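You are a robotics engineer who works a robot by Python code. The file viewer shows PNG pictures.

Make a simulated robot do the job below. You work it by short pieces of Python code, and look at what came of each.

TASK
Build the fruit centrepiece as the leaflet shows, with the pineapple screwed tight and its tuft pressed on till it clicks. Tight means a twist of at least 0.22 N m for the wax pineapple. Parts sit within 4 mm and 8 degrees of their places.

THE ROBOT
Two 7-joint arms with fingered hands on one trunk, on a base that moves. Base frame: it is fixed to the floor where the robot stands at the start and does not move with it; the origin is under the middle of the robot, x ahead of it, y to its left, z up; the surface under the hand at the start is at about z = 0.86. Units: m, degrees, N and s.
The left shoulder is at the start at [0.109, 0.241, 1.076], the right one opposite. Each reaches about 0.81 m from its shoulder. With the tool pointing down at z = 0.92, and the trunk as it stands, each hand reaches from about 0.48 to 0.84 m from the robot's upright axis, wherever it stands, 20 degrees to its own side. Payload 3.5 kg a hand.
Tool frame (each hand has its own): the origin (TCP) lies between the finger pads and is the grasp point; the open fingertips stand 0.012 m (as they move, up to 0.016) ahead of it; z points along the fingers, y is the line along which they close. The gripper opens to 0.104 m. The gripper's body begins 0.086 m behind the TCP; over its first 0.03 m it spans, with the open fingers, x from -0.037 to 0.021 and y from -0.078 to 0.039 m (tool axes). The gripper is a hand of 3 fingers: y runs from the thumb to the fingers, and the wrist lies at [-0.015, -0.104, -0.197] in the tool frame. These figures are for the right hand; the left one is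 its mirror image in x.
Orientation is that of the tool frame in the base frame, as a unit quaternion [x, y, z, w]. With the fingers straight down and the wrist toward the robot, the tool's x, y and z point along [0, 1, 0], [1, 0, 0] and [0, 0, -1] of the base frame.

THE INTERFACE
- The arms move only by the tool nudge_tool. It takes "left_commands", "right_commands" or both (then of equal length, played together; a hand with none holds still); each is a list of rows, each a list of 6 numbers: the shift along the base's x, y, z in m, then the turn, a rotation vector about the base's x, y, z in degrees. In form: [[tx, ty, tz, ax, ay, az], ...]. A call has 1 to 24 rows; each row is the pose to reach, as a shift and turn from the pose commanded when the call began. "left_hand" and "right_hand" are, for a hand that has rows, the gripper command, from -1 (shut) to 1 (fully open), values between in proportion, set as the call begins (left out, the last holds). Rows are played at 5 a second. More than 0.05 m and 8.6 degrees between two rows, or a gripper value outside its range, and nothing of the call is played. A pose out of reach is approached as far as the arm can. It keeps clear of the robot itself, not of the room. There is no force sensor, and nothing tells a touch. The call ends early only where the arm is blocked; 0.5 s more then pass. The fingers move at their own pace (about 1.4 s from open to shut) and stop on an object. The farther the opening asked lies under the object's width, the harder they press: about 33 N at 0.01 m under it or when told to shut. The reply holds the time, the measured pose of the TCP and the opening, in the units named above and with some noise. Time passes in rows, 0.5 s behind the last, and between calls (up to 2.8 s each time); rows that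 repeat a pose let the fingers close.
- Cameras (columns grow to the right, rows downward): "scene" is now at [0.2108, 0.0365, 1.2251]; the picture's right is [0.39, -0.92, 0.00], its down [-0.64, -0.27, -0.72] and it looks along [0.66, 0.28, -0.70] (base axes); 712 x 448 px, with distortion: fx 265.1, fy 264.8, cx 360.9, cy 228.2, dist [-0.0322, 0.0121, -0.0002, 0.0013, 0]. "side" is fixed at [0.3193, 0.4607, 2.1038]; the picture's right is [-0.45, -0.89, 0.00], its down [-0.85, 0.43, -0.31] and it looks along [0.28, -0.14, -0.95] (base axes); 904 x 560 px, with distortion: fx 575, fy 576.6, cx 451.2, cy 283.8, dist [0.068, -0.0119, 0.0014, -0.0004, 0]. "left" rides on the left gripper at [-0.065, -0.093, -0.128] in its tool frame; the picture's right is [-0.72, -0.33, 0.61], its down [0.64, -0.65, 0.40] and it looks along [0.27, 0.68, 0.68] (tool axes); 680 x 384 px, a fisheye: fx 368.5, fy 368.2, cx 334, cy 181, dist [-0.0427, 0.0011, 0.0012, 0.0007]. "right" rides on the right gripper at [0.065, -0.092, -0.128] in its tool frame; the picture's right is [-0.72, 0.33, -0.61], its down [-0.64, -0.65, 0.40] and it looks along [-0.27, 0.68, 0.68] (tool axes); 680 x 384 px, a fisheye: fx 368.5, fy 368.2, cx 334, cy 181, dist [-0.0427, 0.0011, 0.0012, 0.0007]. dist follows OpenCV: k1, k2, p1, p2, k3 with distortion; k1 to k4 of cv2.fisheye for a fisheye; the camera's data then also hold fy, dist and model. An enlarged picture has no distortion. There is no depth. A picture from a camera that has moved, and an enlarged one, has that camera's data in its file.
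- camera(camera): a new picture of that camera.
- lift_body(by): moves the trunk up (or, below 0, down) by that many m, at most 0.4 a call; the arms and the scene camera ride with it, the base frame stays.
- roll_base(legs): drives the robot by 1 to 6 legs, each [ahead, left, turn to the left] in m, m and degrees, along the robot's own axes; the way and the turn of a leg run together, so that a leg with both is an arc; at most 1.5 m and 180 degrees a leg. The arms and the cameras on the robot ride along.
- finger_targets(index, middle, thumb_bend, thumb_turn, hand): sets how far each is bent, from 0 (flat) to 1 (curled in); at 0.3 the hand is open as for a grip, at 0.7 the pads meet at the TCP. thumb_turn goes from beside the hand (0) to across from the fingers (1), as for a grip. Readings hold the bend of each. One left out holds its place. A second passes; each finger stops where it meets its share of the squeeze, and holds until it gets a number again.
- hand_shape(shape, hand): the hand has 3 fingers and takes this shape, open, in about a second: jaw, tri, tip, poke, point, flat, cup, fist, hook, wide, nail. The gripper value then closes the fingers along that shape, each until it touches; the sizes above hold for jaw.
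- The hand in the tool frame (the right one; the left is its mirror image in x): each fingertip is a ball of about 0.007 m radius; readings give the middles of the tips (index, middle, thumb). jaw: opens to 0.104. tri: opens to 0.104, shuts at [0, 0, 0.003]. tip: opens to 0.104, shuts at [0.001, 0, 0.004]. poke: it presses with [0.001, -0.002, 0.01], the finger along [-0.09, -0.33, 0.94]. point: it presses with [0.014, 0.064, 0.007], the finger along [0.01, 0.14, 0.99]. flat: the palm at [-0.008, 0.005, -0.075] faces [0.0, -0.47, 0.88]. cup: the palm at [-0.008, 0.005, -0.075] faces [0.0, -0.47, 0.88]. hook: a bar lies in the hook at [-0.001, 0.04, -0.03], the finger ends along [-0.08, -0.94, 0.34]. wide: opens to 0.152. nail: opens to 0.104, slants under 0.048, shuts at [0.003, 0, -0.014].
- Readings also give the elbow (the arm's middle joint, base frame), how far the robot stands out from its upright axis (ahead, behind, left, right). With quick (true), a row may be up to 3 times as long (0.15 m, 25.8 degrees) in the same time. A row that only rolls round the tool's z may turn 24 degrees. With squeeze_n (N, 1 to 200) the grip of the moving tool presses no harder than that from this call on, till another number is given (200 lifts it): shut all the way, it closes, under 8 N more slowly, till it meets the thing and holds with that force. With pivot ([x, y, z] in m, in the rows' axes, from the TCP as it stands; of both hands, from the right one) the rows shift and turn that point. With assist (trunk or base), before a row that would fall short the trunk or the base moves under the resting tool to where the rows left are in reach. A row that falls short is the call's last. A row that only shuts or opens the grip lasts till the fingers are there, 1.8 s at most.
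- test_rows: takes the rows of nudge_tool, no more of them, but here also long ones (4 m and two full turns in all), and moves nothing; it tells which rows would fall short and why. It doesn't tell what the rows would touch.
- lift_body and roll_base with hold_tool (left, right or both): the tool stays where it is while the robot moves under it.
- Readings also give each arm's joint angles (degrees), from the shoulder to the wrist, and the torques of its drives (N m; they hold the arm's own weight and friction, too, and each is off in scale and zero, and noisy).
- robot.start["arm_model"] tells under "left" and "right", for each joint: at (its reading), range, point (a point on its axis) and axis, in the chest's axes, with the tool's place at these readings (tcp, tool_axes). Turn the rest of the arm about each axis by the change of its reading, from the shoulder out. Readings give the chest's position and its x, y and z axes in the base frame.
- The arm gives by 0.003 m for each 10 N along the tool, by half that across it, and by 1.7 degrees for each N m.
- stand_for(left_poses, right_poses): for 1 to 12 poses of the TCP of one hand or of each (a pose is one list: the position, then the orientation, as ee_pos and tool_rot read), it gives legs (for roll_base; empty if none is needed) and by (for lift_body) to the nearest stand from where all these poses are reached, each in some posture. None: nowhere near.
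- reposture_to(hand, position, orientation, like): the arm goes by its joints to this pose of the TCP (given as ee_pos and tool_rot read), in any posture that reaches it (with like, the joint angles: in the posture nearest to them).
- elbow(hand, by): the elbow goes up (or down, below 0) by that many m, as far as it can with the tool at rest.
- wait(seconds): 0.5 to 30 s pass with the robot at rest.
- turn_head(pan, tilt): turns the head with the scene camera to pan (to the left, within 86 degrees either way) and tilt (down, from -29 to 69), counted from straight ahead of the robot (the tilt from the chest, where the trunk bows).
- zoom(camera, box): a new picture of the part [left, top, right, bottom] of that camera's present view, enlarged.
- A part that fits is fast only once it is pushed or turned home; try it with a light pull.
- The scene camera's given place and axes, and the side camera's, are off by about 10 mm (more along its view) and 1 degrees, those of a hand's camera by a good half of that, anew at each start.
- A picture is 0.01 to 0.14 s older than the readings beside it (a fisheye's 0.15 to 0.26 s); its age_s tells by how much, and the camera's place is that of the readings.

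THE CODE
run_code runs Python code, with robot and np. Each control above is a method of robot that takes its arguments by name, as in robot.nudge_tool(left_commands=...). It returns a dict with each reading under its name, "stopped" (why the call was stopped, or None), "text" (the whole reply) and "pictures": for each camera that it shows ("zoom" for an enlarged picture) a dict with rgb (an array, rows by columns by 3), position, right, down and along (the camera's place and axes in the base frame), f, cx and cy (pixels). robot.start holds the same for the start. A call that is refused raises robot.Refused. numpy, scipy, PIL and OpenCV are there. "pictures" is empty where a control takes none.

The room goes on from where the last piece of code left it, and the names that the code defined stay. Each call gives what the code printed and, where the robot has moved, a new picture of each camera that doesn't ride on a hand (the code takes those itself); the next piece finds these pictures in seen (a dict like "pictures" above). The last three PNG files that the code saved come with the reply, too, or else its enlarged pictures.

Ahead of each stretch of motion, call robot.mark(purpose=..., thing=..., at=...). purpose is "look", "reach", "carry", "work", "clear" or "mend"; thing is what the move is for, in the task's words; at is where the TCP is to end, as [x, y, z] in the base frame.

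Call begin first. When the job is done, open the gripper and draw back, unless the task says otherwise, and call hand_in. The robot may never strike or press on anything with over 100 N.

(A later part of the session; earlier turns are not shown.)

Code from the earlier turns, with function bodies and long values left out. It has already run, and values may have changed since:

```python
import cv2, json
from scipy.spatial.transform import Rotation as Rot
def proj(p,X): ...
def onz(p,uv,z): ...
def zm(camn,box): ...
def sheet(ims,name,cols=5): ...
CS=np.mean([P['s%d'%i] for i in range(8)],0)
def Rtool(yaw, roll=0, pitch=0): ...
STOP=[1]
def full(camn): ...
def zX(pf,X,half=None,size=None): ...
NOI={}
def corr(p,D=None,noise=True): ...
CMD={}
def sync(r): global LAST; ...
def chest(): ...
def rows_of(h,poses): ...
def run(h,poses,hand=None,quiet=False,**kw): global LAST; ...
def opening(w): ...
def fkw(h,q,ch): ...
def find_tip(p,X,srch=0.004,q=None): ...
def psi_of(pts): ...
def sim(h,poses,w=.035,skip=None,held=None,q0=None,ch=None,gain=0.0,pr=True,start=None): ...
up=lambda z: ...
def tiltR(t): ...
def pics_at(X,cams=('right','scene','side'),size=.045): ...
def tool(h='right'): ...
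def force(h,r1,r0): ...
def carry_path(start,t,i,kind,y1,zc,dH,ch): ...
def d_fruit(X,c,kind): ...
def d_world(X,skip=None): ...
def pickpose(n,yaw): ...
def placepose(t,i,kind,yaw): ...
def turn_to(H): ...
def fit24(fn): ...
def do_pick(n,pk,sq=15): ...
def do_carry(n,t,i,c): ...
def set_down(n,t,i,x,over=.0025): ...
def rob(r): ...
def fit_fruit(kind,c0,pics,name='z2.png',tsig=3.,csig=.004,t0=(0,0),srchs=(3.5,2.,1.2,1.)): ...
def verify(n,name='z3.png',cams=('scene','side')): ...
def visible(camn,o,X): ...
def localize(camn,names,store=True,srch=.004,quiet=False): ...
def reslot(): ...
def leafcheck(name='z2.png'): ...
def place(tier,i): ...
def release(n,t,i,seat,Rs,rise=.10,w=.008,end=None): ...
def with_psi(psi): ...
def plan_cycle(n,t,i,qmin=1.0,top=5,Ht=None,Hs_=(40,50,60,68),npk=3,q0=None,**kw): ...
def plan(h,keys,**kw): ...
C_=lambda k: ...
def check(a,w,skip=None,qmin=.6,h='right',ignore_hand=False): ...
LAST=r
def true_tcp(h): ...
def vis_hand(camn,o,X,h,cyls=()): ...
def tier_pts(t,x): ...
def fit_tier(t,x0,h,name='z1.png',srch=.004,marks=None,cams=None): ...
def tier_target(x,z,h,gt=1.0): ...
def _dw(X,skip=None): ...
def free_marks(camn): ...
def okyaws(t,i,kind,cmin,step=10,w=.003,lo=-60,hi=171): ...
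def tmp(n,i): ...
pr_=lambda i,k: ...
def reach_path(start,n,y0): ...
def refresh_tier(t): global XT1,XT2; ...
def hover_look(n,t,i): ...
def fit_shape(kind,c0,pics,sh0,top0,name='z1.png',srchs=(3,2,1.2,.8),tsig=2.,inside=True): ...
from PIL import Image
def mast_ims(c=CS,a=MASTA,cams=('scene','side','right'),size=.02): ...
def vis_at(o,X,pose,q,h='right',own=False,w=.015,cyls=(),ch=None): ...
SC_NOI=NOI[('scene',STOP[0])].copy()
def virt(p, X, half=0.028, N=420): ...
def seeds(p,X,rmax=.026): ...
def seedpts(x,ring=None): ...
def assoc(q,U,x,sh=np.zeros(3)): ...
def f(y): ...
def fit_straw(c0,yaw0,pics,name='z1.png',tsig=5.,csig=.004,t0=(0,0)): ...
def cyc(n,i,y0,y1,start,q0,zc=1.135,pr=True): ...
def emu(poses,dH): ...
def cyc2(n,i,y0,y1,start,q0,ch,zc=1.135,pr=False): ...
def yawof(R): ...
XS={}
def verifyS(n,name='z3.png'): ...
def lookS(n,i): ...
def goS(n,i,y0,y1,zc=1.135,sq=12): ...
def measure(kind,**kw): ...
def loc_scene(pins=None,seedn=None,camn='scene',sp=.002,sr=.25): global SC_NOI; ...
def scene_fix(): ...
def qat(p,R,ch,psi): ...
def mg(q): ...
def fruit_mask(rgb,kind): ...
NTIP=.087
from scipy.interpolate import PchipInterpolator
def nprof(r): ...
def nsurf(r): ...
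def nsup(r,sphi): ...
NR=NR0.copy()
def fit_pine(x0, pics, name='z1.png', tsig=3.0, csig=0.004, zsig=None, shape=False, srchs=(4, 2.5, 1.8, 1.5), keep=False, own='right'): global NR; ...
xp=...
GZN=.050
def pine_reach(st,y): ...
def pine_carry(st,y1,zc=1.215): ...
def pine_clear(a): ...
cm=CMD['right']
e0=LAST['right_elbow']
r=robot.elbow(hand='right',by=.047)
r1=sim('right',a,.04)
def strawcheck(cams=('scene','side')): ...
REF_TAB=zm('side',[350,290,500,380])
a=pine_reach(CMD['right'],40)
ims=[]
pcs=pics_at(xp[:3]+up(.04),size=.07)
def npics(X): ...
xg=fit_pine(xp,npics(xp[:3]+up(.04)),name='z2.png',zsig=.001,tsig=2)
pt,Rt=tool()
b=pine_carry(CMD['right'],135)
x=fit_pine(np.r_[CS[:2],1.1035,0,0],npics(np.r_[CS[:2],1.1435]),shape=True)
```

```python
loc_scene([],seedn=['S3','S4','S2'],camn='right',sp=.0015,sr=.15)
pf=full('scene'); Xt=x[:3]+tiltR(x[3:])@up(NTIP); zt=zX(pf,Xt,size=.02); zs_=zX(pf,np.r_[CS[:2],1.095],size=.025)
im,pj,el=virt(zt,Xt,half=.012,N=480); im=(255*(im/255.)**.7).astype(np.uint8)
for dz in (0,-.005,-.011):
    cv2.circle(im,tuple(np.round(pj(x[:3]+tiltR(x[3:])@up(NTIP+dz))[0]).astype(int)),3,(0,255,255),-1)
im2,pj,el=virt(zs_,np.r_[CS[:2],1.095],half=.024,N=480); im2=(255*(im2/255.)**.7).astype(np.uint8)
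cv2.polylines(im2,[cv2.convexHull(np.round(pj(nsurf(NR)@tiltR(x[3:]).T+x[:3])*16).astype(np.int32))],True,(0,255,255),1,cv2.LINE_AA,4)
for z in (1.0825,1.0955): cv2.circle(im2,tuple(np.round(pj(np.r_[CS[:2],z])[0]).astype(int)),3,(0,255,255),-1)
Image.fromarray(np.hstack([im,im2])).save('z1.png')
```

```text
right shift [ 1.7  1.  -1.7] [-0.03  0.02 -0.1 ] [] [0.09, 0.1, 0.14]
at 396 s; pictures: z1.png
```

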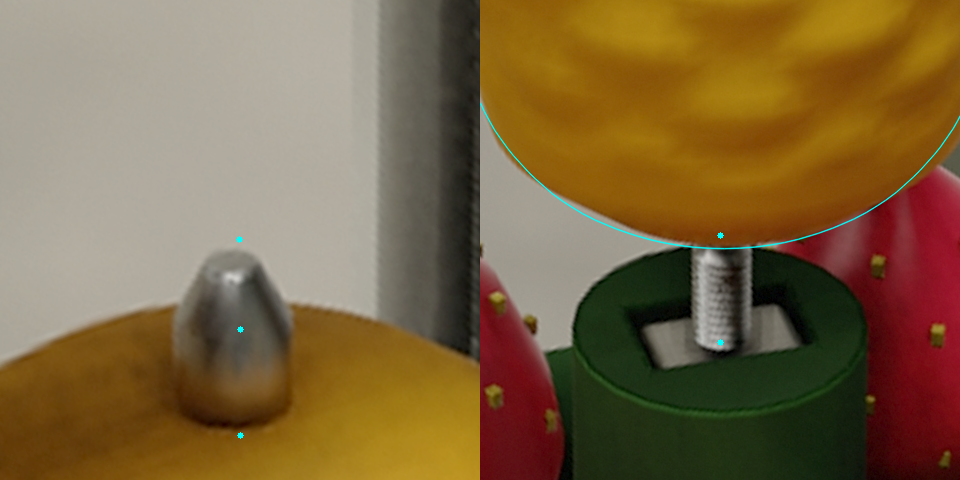

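```python
def virt_inv(p,X,uv,half,N):
    q=corr(p); a=np.array(X)-q['position']; a/=np.linalg.norm(a); r_=np.cross(a,[0,0,1.]); r_/=np.linalg.norm(r_); d_=np.cross(a,r_); g=(np.array(uv,float)-(N-1)/2)/(N-1)*2*half
    return np.array(X)+g[0]*r_+g[1]*d_
TIPX=virt_inv(zt,Xt,(231.5,260),.012,480)
NZ=np.array([0,.003,.010,.022,.038,.054,.064,.072,.077]); ZF=np.linspace(0,NZ[-1],78); NR0=np.array([.017,.0205,.0245,.027,.0286,.0275,.0255,.021,.012]); NR=NR0.copy()
def nprof(r): return np.r_[PchipInterpolator(NZ,r)(ZF),.004],np.r_[ZF,.0785]
_find_tip0=find_tip
def find_tip(p,X,srch=.004,q=None):
    if 'tipX' in p: return proj(corr(p),p['tipX'])
    return _find_tip0(p,X,srch,q)
pcs=npics(np.r_[CS[:2],1.1435]); pcs[1]['tipX']=TIPX; pcs[2]['tip']=False
x=fit_pine(x,pcs,shape=True,keep=True); print('bottom-stud',((x[:3]-np.r_[CS[:2],1.0955])*1000).round(1),NR*1000)
pt=true_tcp('right'); Rt=tool()[1]; print('grip centre in tool',(Rt.T@(x[:3]+tiltR(x[3:])@up(.048)-pt)*1000).round(1), 'vs CMD',(CMD['right'][1].T@(x[:3]+tiltR(x[3:])@up(.048)-CMD['right'][0])*1000).round(1))
rs=[robot.camera(camera='side') for _ in range(4)]; print(rs[0].keys()); print([r.get('right_joint torques') for r in rs],[r.get('t') for r in rs])
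```

```text
pine bottom [0.704 0.444 1.105] tilt [-0.36 -0.35] [51, 76, 45] [0, 1, 0] sd [0.5 0.4 0.5] [0.3 0.7]
bottom-stud [ 0.2 -0.4  9.5] [16.5114 20.1907 24.5762 26.8161 28.6651 27.5018 25.6111 21.4532 12.3375]
grip centre in tool [ 0.2 -0.8  3. ] vs CMD [-1.9 -2.   0.5]
dict_keys(['stopped', 'text', 'taken', 'pictures'])
[None, None, None, None] [None, None, None, None]
at 396 s; pictures: z1.png
```

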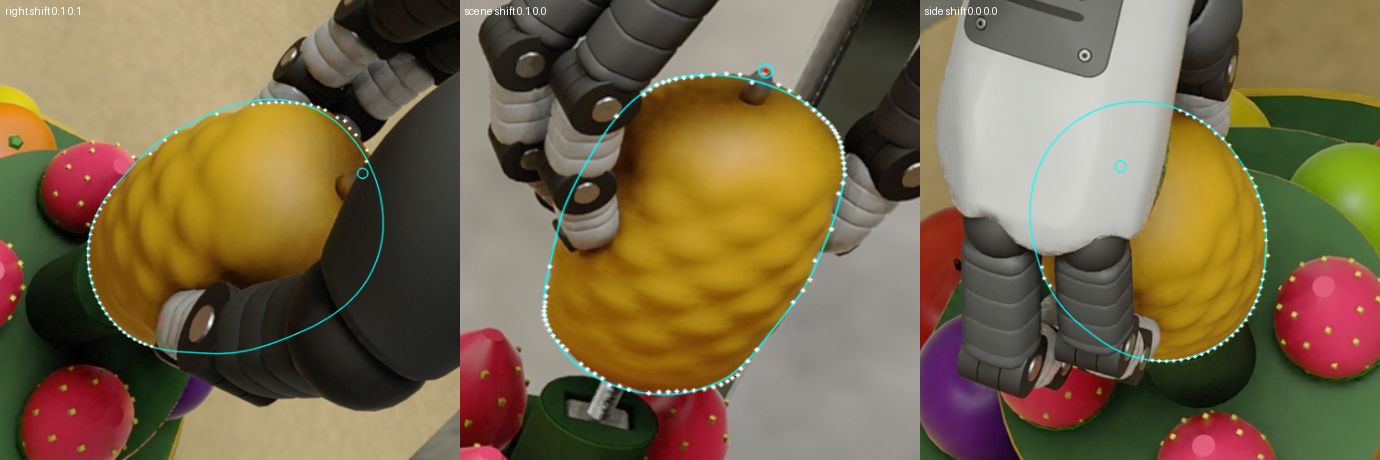

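```python
r_free=LAST; AXT=np.array([.0002,-.0008,0]); p0,R0=CMD['right']
Rc=tiltR(-.5*x[3:]); gc=x[:3]+tiltR(x[3:])@up(.048)
pa=np.r_[CS[:2],gc[2]]+Rc@(p0-gc); Ra=Rc@R0; pa[:2]-=.3*(np.r_[CS[:2]]-gc[:2])
ZOFF=pa[2]-x[2]   # commanded TCP z minus bottom z
run('right',[(np.r_[pa[:2],1.0955+ZOFF+z],Ra) for z in (.0065,.003,.001,-.001,-.0025,-.004,-.004)]); print('F',force('right',LAST,r_free).round(2))
def nlook(z0,name='z1.png',handloc=True,**kw):
    NOI['scene',STOP[0]]=SC_NOI
    if handloc: loc_scene([],seedn=['S1','S2','S3','S4'],camn='right',sp=.0015,sr=.15)
    pcs=npics(np.r_[CS[:2],z0+.04])
    for p in pcs: p['tip']=False
    x=fit_pine(np.r_[CS[:2],z0,0,0],pcs,name=name,**kw); print('  off axis',((x[:2]-CS[:2])*1000).round(1),'above hub %.1f'%((x[2]-1.0847)*1000)); return x
x=nlook(1.092)
```

```text
t 397.5 right [0.7007 0.4449 1.1418] err mm [-0.2  0.4  1.8] deg [ 0.09  0.06 -0.08] yaw 134.9 grip 0.0419 q [94.2, 58.3, -82.3, 58.8, 121.8, -86.4, -73.4] sw 81.0 tq [13.5, 0.23, 4.95, -0.18, 0.56, 0.4, 0.05] 
F [ 0.18 -1.39 -1.45  0.43  0.21 -0.05]
right shift [ 0.2  0.7 -1.2] [-0.02 -0.03 -0.07] [] [0.11, 0.08, 0.11]
pine bottom [0.7034 0.4438 1.091 ] tilt [-0.79  0.42] [56, 79, 45] [0, 0, 0] sd [0.6 0.5 0.4] [0.8 0.9]
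  off axis [-0.3 -0.6] above hub 6.3
at 398 s; pictures: scene, side, z1.png
```

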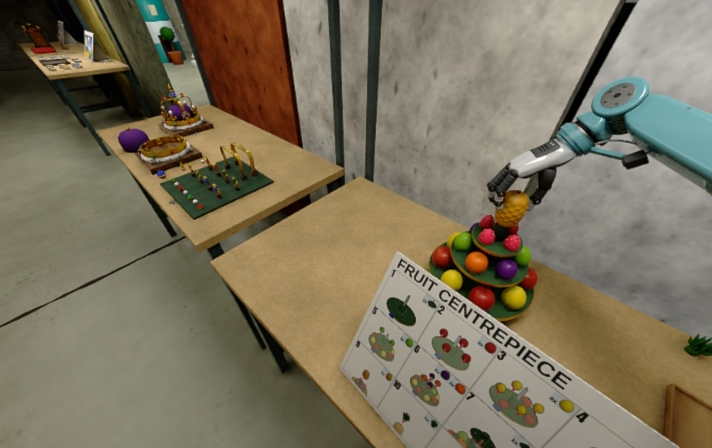

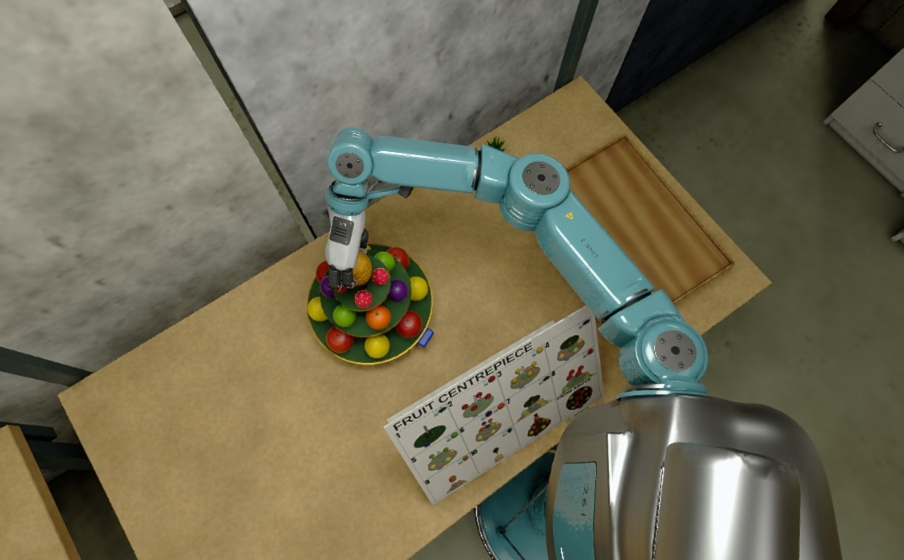

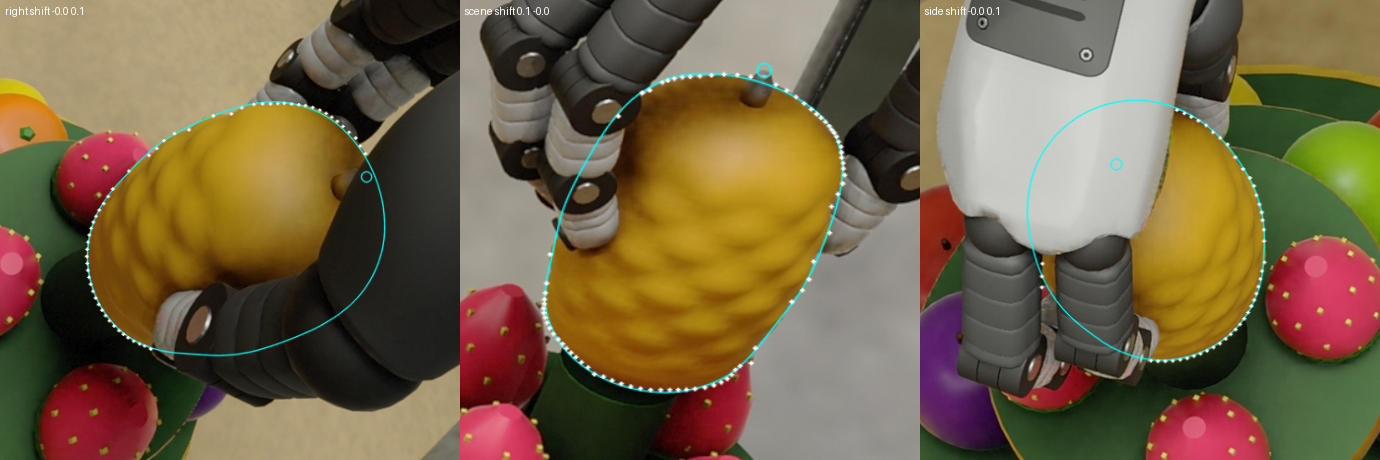

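```python
p0,R0=CMD['right']
run('right',[(p0-up(z),R0) for z in (.002,.0038,.005,.005)]); print('F',force('right',LAST,r_free).round(2))
x=nlook(1.088)
```

```text
t 398.4 right [0.7004 0.4455 1.1366] err mm [-0.5  1.   1.6] deg [ 0.03 -0.09 -0.23] yaw 134.8 grip 0.0419 q [93.6, 58.3, -82.2, 58.8, 121.7, -85.9, -73.7] sw 82.0 tq [12.04, -0.1, 3.75, 0.11, 0.23, 0.35, 0.11] 
F [-1.04 -1.11 -4.69  0.35  0.01 -0.18]
right shift [-0.4  1.2  0.3] [-0.03 -0.03 -0.04] [] [0.06, 0.09, 0.11]
pine bottom [0.704  0.4437 1.0875] tilt [-0.92  0.2 ] [55, 78, 42] [0, 0, 0] sd [0.6 0.6 0.4] [0.8 0.9]
  off axis [ 0.3 -0.8] above hub 2.8
at 398 s; pictures: scene, side, z1.png
```

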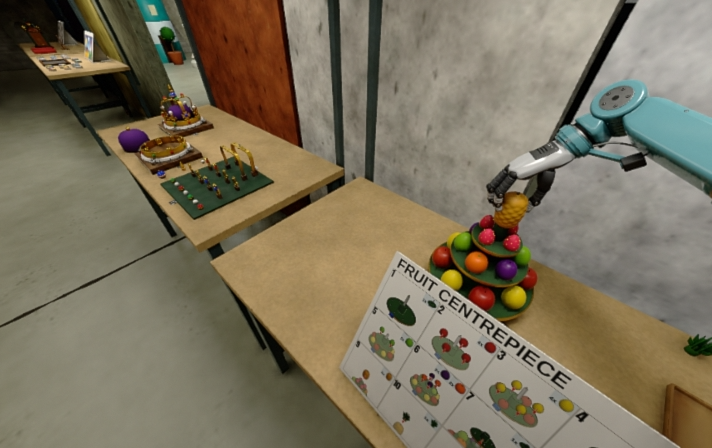

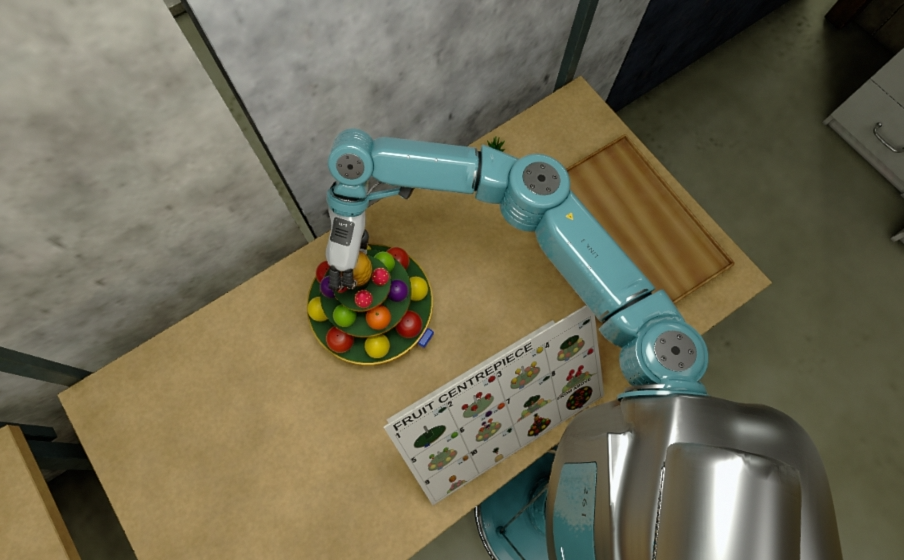

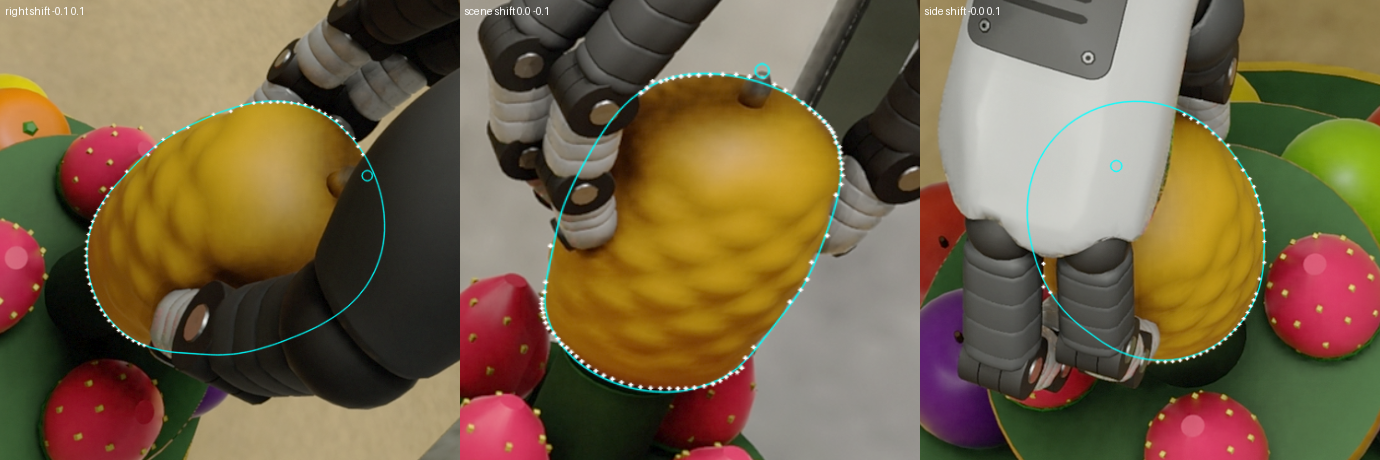

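```python
def tabpos(p):
    r,g,b=[p['rgb'][...,i].astype(float)+1 for i in range(3)]; m=(b>1.6*g)&(b>1.9*r)&(b>40)
    n,lab,stt,cen=cv2.connectedComponentsWithStats(m.astype(np.uint8))
    if n<2: return None,0
    i=1+np.argmax(stt[1:,4]); X=onz(corr(p),cen[i],.91); return np.degrees(np.arctan2(*(X-CS)[1::-1])),stt[i,4]
TAB0=tabpos(REF_TAB); print(TAB0)
def standturn():
    a,n=tabpos(zm('side',[350,290,500,380])); return None if a is None else (round(a-TAB0[0],2),round(n/TAB0[1],2))
print('stand',standturn())
p0,R0=CMD['right']; PIV=p0+R0@AXT; TILT0=R0@Rtool(yawof(R0)).T
def spose(y,z): R=TILT0@Rtool(y); return np.r_[(PIV-R@AXT)[:2],z],R
def stroke(y1,dz=0,step=14,hold=1,**kw):
    p0,R0=CMD['right']; y0=yawof(TILT0.T@R0); D=abs(y1-y0); n=max(2,int(np.ceil(D/step))+1); u=np.arange(1,n+1)/n
    w=np.minimum(1,np.minimum(np.arange(1,n+1),np.arange(n,0,-1))*.5+.05); u=np.cumsum(w)/w.sum()
    a=[spose(y0+(y1-y0)*k,p0[2]+dz*k) for k in u]; return a+[a[-1]]*hold
TQ=[]
def tq(r=None):
    r=r or LAST; J=fkw('right',r['right_joint angles'],chest())[3]; TQ.append((yawof(CMD['right'][1]),r['right_joint angles'],r['right_joint torques'])); return J[5].round(2)
HREF=zX(full('right'),np.r_[CS[:2],1.13],size=.06)
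loc_scene([]); xs0=nlook(1.0875,name=None,tsig=.5,csig=.001,zsig=.004); tq()
robot.mark(purpose='work',thing='pineapple',at=CMD['right'][0].tolist())
a=stroke(58,-.0005); check(a,.029); run('right',a)
print('stand',standturn(),'Jz',tq()); loc_scene([]); x=nlook(1.0875,tsig=.5,csig=.001,zsig=.004)
h2=zX(full('right'),np.r_[CS[:2],1.13],size=.06); Image.fromarray((255*(np.hstack([cv2.resize(HREF['rgb'],(600,600)),cv2.resize(h2['rgb'],(600,600))])/255.)**.7).astype(np.uint8)).save('z2.png')
```

```text
(None, 0)
Traceback (most recent call last):
  File "code152", line 9, in <module>
    print('stand',standturn())
                  ~~~~~~~~~^^
  File "code152", line 8, in standturn
    a,n=tabpos(zm('side',[350,290,500,380])); return None if a is None else (round(a-TAB0[0],2),round(n/TAB0[1],2))
                                                                                   ~^~~~~~~~
TypeError: unsupported operand type(s) for -: 'float' and 'NoneType'
at 398 s; pictures: 1840_zoom.png
```

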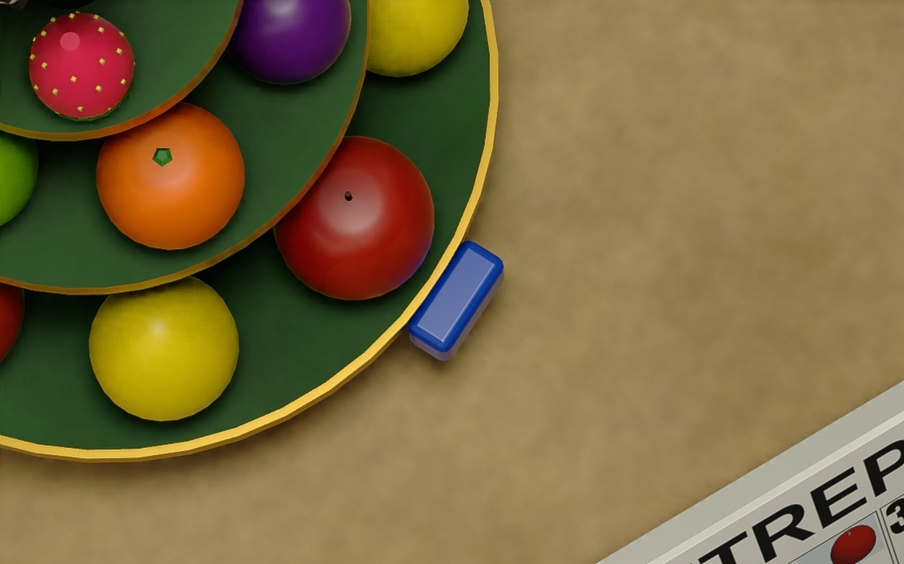

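```python
def tabpos(p):
    r,g,b=[p['rgb'][...,i].astype(float)+1 for i in range(3)]; m=(b>1.22*g)&(b>1.25*r)&(b>40); m[:190]=False
    n,lab,stt,cen=cv2.connectedComponentsWithStats(m.astype(np.uint8))
    if n<2: return None,0
    i=1+np.argmax(stt[1:,4]); X=onz(corr(p),cen[i],.91); return np.degrees(np.arctan2(*(X-CS)[1::-1])),stt[i,4]
REF_TAB=zm('side',[350,290,500,380]); TAB0=tabpos(REF_TAB); print(TAB0,'stand',standturn())
p0,R0=CMD['right']; PIV=p0+R0@AXT; TILT0=R0@Rtool(yawof(R0)).T
def spose(y,z): R=TILT0@Rtool(y); return np.r_[(PIV-R@AXT)[:2],z],R
def stroke(y1,dz=0,step=12,hold=1,**kw):
    p0,R0=CMD['right']; y0=yawof(TILT0.T@R0); D=abs(y1-y0); n=max(2,int(np.ceil(D/step))+1)
    w=np.minimum(1,np.minimum(np.arange(1,n+1),np.arange(n,0,-1))*.5+.05); u=np.cumsum(w)/w.sum()
    a=[spose(y0+(y1-y0)*k,p0[2]+dz*k) for k in u]; return a+[a[-1]]*hold
TQ=[]
def tq(r=None):
    r=r or LAST; J=fkw('right',r['right_joint angles'],chest())[3]; TQ.append((yawof(CMD['right'][1]),r['right_joint angles'],r['right_joint torques'])); return J[5].round(2)
def hview(): return (255*(cv2.resize(zm('right',[215,95,415,295])['rgb'],(560,560))/255.)**.7).astype(np.uint8)
HREF=hview(); print('tilt of my turning axis',np.degrees(Rot.from_matrix(TILT0).as_rotvec()))
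loc_scene([]); xs0=nlook(1.0875,name=None,tsig=.5,csig=.001,zsig=.004); tq()
a=stroke(58,-.0005); print(robot.test_rows(right_commands=rows_of('right',a))['text'][:200]); sim('right',a,.029)
Image.fromarray(HREF).save('z2.png')
```

```text
(np.float64(-149.2588111637552), np.int32(5470)) stand (np.float64(-0.0), np.float64(1.0))
tilt of my turning axis [ 0.1794  0.1734 -0.    ]
scene shift [-0.9 -0.2  0.4] [-0.01 -0.06  0.03] [] [0.92, 0.05, 0.09, 0.12]
right shift [-0.4  1.2  0.3] [-0.03 -0.03 -0.04] [] [0.06, 0.08, 0.11]
pine bottom [0.704  0.4442 1.0874] tilt [-0.15  0.04] [55, 76, 43] [0, 0, 0] sd [0.4 0.3 0.4] [0.4 0.4]
  off axis [ 0.3 -0.2] above hub 2.7
every row is in reach
right fingertips at the last pose, as now bent (base frame): [[0.711, 0.471, 1.132], [0.726, 0.462, 1.132], [0.685, 0.418, 1.133]]
n 9 hand 0.037 leaf 0.179 arm 0.118 margin 34(j6) err 0.000 dq 18 psi 84..89 end 89 L 0.411 [100.  74. -92. 102.  73. -62.  35.]
at 398 s; pictures: scene, side, z2.png
```

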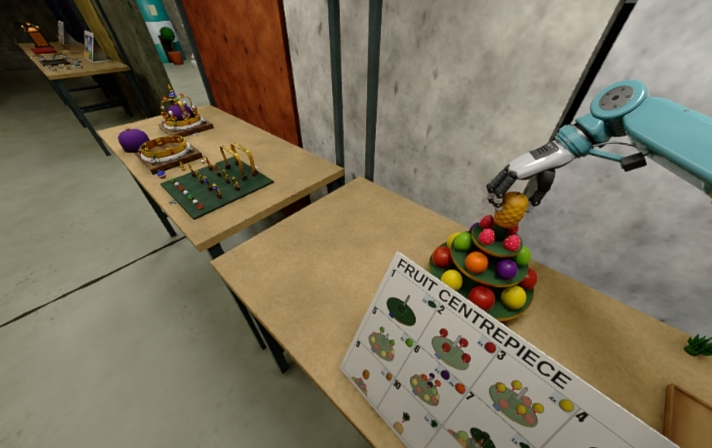

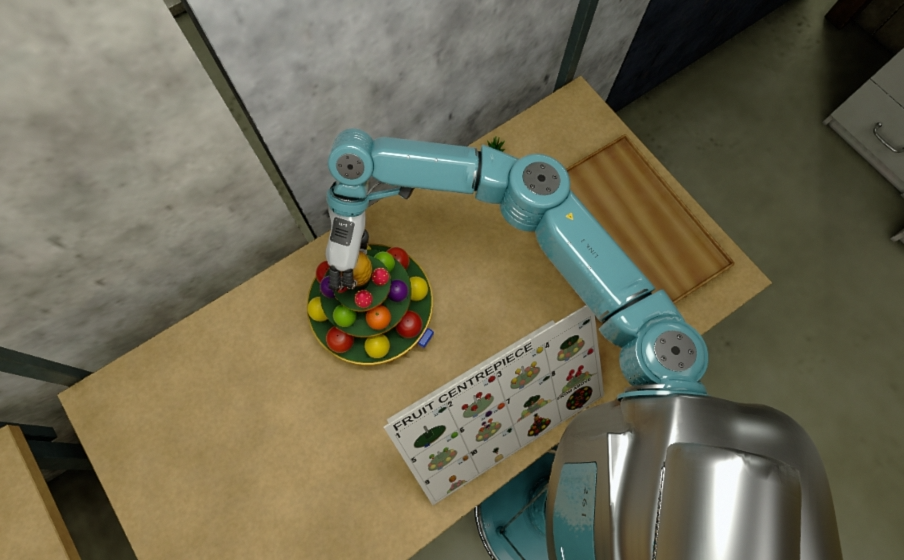

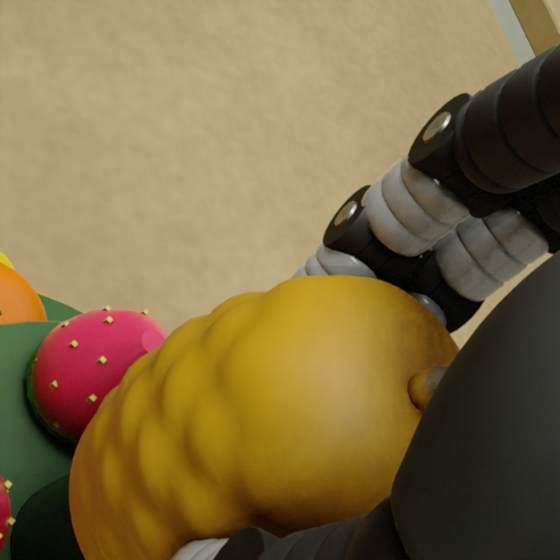

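```python
def hview(): return (255*(cv2.resize(zm('right',[220,160,420,360])['rgb'],(560,560))/255.)**.7).astype(np.uint8)
HREF=hview()
robot.mark(purpose='work',thing='pineapple',at=CMD['right'][0].tolist())
a=stroke(58,-.0005,step=8.2); check(a,.029); run('right',a)
print('stand',standturn(),'Jz',tq()); loc_scene([]); x=nlook(1.0875,tsig=.5,csig=.001,zsig=.004)
Image.fromarray(np.hstack([HREF,hview()])).save('z2.png')
```

```text
n 12 hand 0.037 leaf 0.179 arm 0.118 margin 32(j6) err 0.000 dq 12 psi 84..88 end 88 L 0.411 [100.  74. -92. 102.  73. -62.  34.]
t 401.0 right [0.7022 0.4469 1.1366] err mm [0.2 2.5 2.1] deg [ 0.51 -0.25 -0.05] yaw 58.0 grip 0.0421 q [101.7, 74.1, -92.3, 102.2, 73.0, -62.4, 34.7] sw 86.0 tq [8.19, -0.08, 3.71, 0.05, 0.22, -0.3, 0.06] 
stand (np.float64(0.0), np.float64(1.0)) Jz [ 0.   -0.99  0.04  1.    0.08  0.34 -0.79]
scene shift [-0.8 -0.2  0.3] [-0.01 -0.08  0.04] [] [0.89, 0.06, 0.08, 0.09]
right shift [-0.1  0.9  0.1] [ 0.04 -0.05 -0.14] [] [1.77, 1.63, 0.89]
pine bottom [0.7036 0.4441 1.0874] tilt [0.11 0.05] [48, 70, 47] [0, 0, 0] sd [0.4 0.4 0.6] [0.4 0.5]
  off axis [-0.1 -0.3] above hub 2.7
at 401 s; pictures: scene, side, z1.png, z2.png
```

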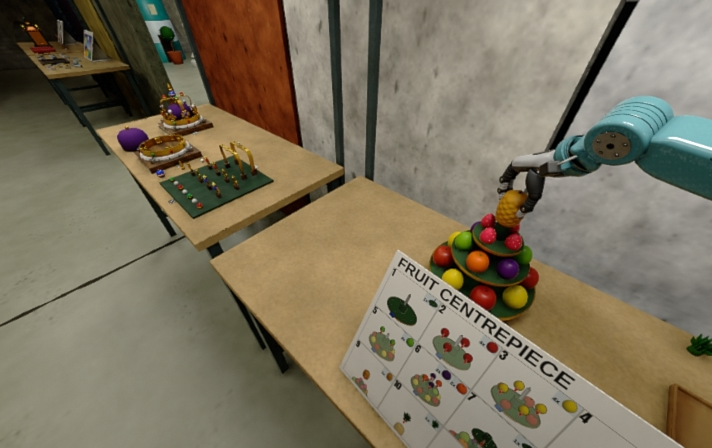

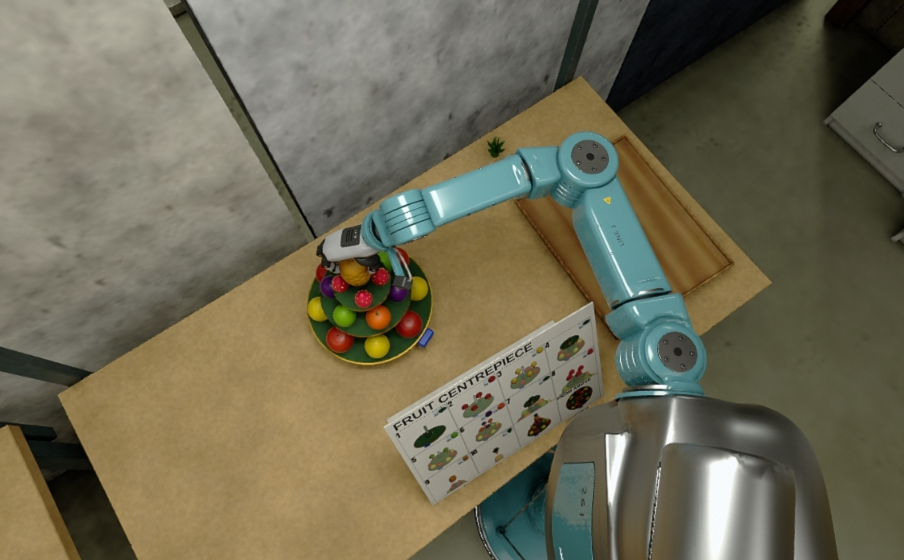

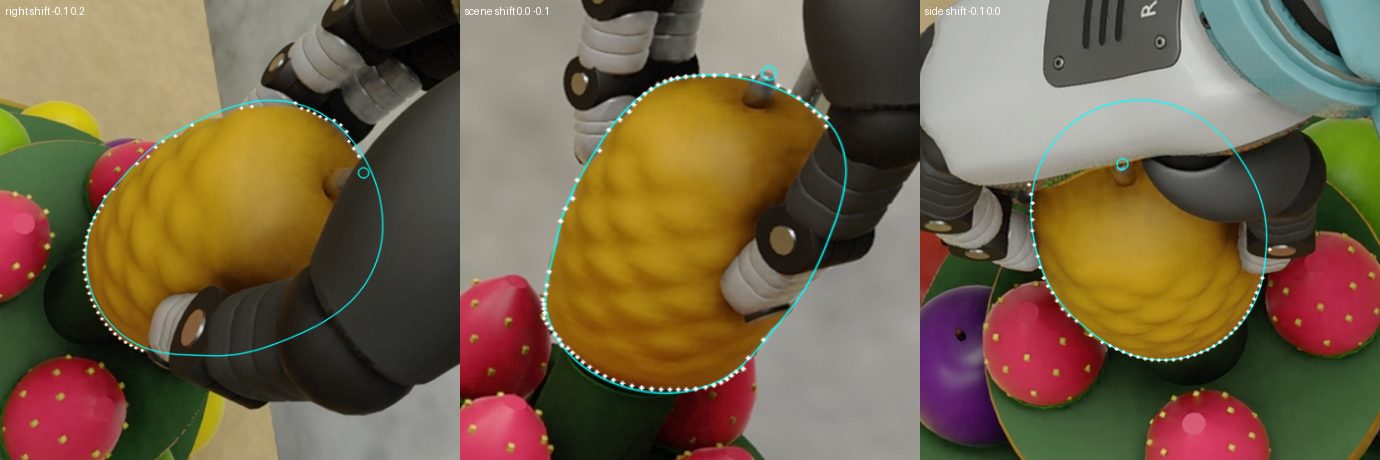

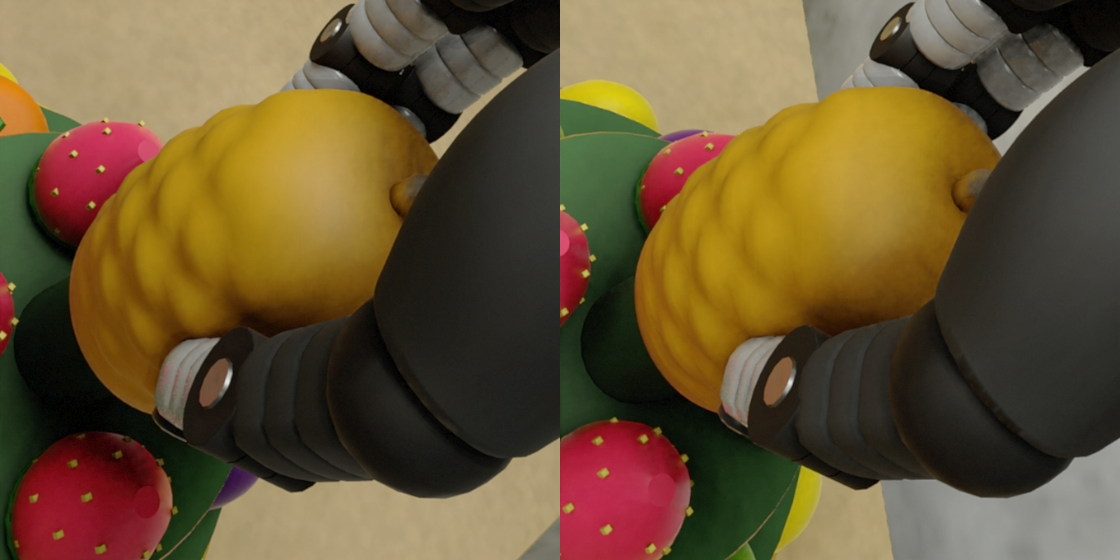

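```python
PV=[]
def pinview(keep=True):
    X=np.r_[CS[:2],1.172]; z=zX(full('scene'),X,size=.02); im,pj,el=virt(z,X,half=.012,N=360); im=(255*(im/255.)**.7).astype(np.uint8).copy()
    for k in range(-3,4):
        u=pj(X+up(k*.001))[0]; cv2.line(im,(int(u[0])+30,int(round(u[1]))),(int(u[0])+(70 if k==0 else 50),int(round(u[1]))),(0,255,255),1)
    cv2.putText(im,'t%.0f'%LAST['t'],(5,20),0,.6,(0,255,255),1)
    if keep: PV.append(im)
    return im
pinview()
for y1 in (-10,-20,-28): sim('right',stroke(y1,0,step=8.2),.029)
a=stroke(-15,0,step=8.2); check(a,.029); run('right',a)
print('stand',standturn(),'Jz',tq()); loc_scene([]); x=nlook(1.0875,tsig=.5,csig=.001,zsig=.004,handloc=False); pinview()
Image.fromarray(np.hstack([HREF,hview()])).save('z2.png'); Image.fromarray(np.hstack(PV[-4:])).save('z3.png')
```

```text
n 11 hand 0.037 leaf 0.174 arm 0.118 margin 11(j6) err 0.000 dq 10 psi 88..92 end 92 L 0.429 [ 102.   56.  -94.   97.   60. -104.  106.]
n 12 hand 0.037 leaf 0.174 arm 0.118 margin 6(j6) err 0.000 dq 10 psi 88..92 end 92 L 0.444 [ 101.   52.  -94.   92.   61. -109.  114.]
n 13 hand 0.037 leaf 0.174 arm 0.118 margin 3(j6) err 0.000 dq 10 psi 88..92 end 92 L 0.457 [ 101.   50.  -94.   88.   63. -112.  119.]
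n 11 hand 0.037 leaf 0.174 arm 0.118 margin 9(j6) err 0.000 dq 11 psi 88..92 end 92 L 0.436 [ 102.   54.  -94.   95.   60. -106.  110.]
t 403.3 right [0.7059 0.4454 1.1382] err mm [3.8 2.  3.7] deg [ 0.21 -0.31 -0.12] yaw -15.1 grip 0.0421 q [101.5, 53.8, -94.0, 93.7, 59.9, -106.0, 109.5] sw 92.0 tq [11.06, -1.81, 4.28, 0.32, 0.96, -0.64, -0.14] 
stand (np.float64(-0.06), np.float64(1.0)) Jz [-0.   -0.99  0.08  1.    0.03  0.57 -0.8 ]
scene shift [-0.7 -0.4  0.4] [-0.02 -0.08  0.06] [] [0.92, 0.11, 0.09, 0.07]
pine bottom [0.7026 0.4442 1.0884] tilt [ 0.01 -0.18] [52, 68, 0] [0, 0, 0] sd [0.7 0.5 0.7] [0.4 0.5]
  off axis [-1.1 -0.2] above hub 3.7
at 403 s; pictures: scene, side, z1.png, z2.png, z3.png
```

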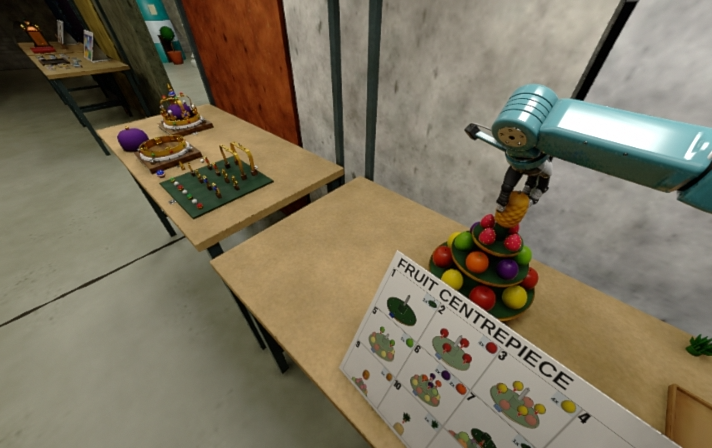

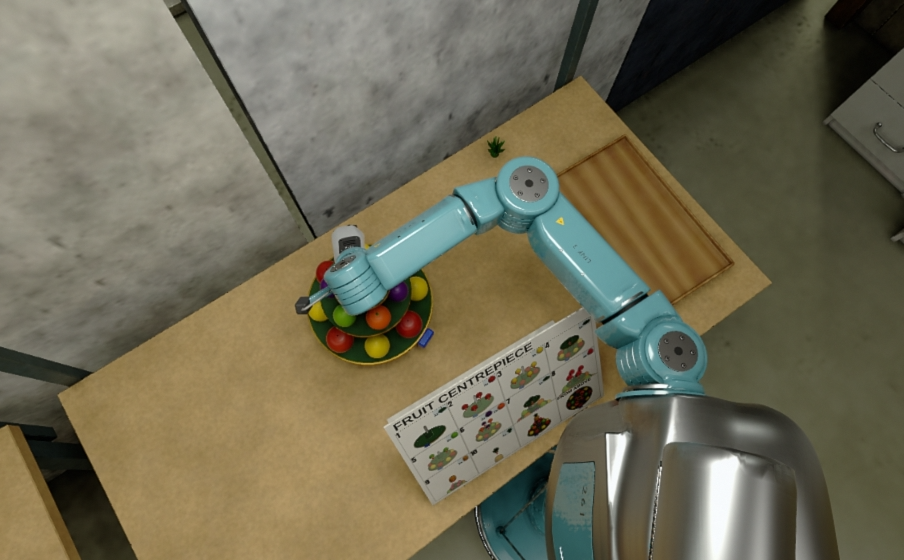

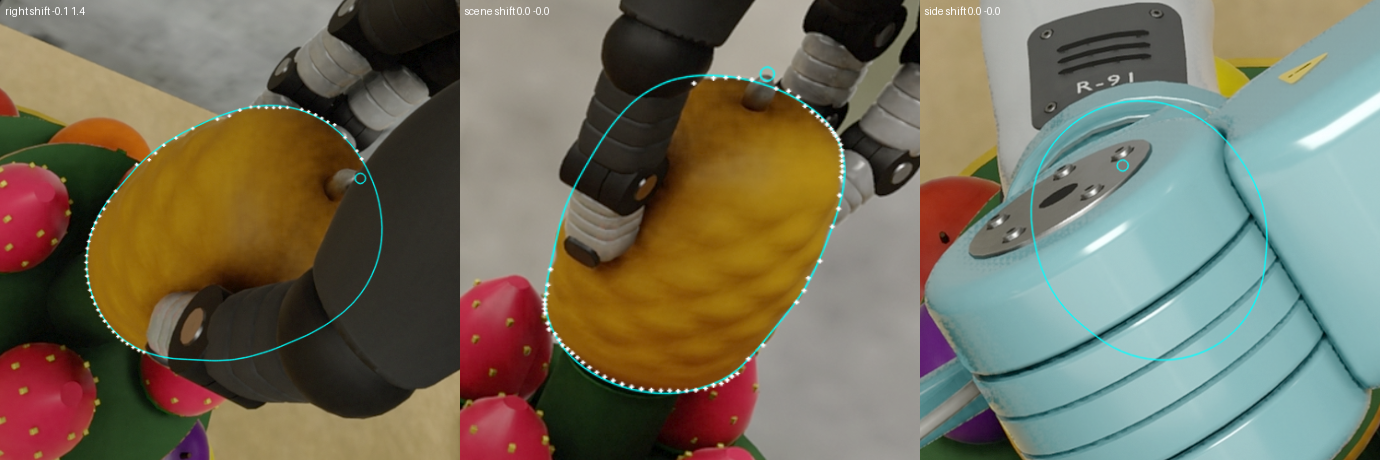

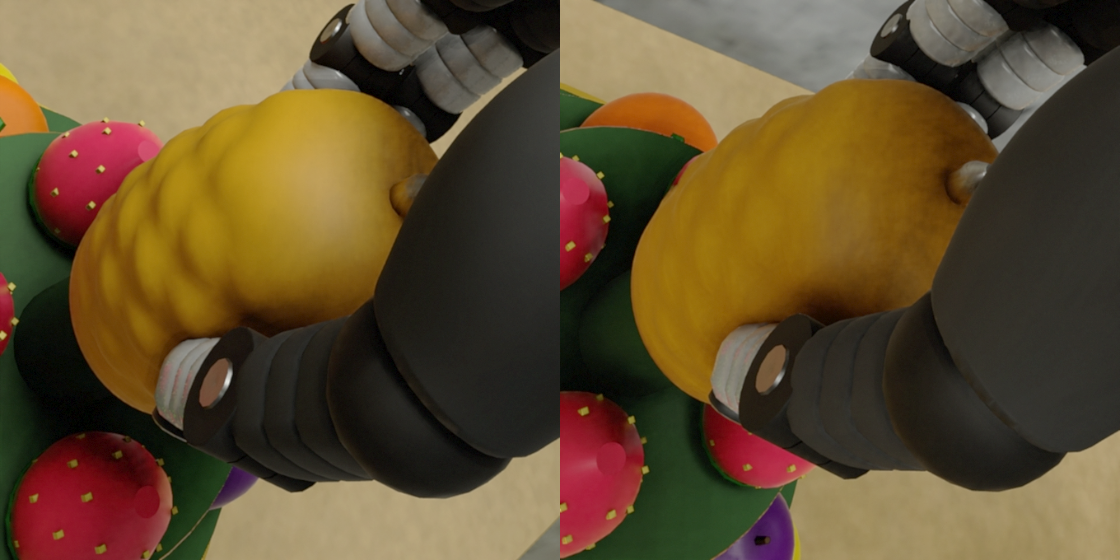

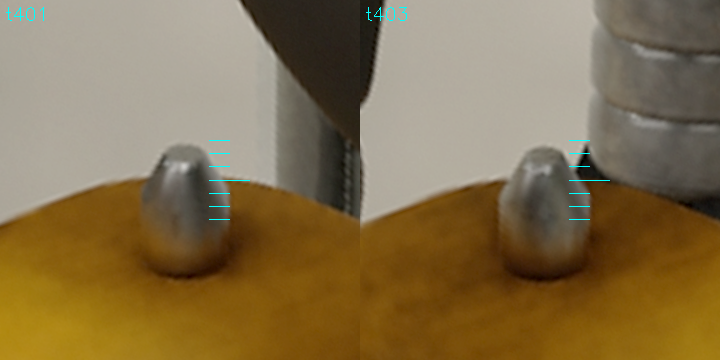

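```python
r_grip=LAST
run('right',[CMD['right']]*2,hand=opening(.072)); print('wrench',force('right',r_grip,LAST).round(2),LAST['right_fingertips'])
loc_scene([]); pinview()
loc_scene([],seedn=['S1','S4'],camn='right',sp=.002,sr=.1)
print('true - cmd (mm)',((true_tcp('right')-CMD['right'][0])*1000).round(1),'true - axis',((true_tcp('right')-CS)*1000).round(1))
x=nlook(1.0872,tsig=.3,csig=.0003,zsig=.001,handloc=False)
Image.fromarray(np.hstack(PV[-4:])).save('z3.png')
```

```text
t 404.8 right [0.7025 0.4434 1.1351] err mm [0.4 0.  0.6] deg [-0.09 -0.1   0.05] yaw -15.0 grip 0.074 q [101.3, 53.8, -94.0, 93.8, 60.3, -106.2, 109.5] sw 91.0 tq [14.06, -1.23, 5.22, -1.0, -0.59, 0.08, 0.1] 
wrench [-6.22 -3.29 -3.21 -0.12 -0.09 -0.1 ] [[0.0055, 0.0445, 0.0038], [-0.0114, 0.0433, 0.0041], [0.0009, -0.0449, 0.0028]]
scene shift [-0.8 -0.5  0.4] [-0.02 -0.07  0.06] [] [0.92, 0.06, 0.07, 0.07]
right shift [-0.7 -0.9  0.4] [ 0.01 -0.01 -0.01] [] [0.07, 0.07]
true - cmd (mm) [1.3 0.8 0.2] true - axis [ -0.3  -0.2 204.7]
pine bottom [0.7038 0.4445 1.0875] tilt [-0.04  0.01] [59, 68, 0] [0, 0, 0] sd [0.3 0.2 0.4] [0.3 0.3]
  off axis [0.  0.1] above hub 2.8
at 405 s; pictures: scene, side, z1.png, z3.png
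```

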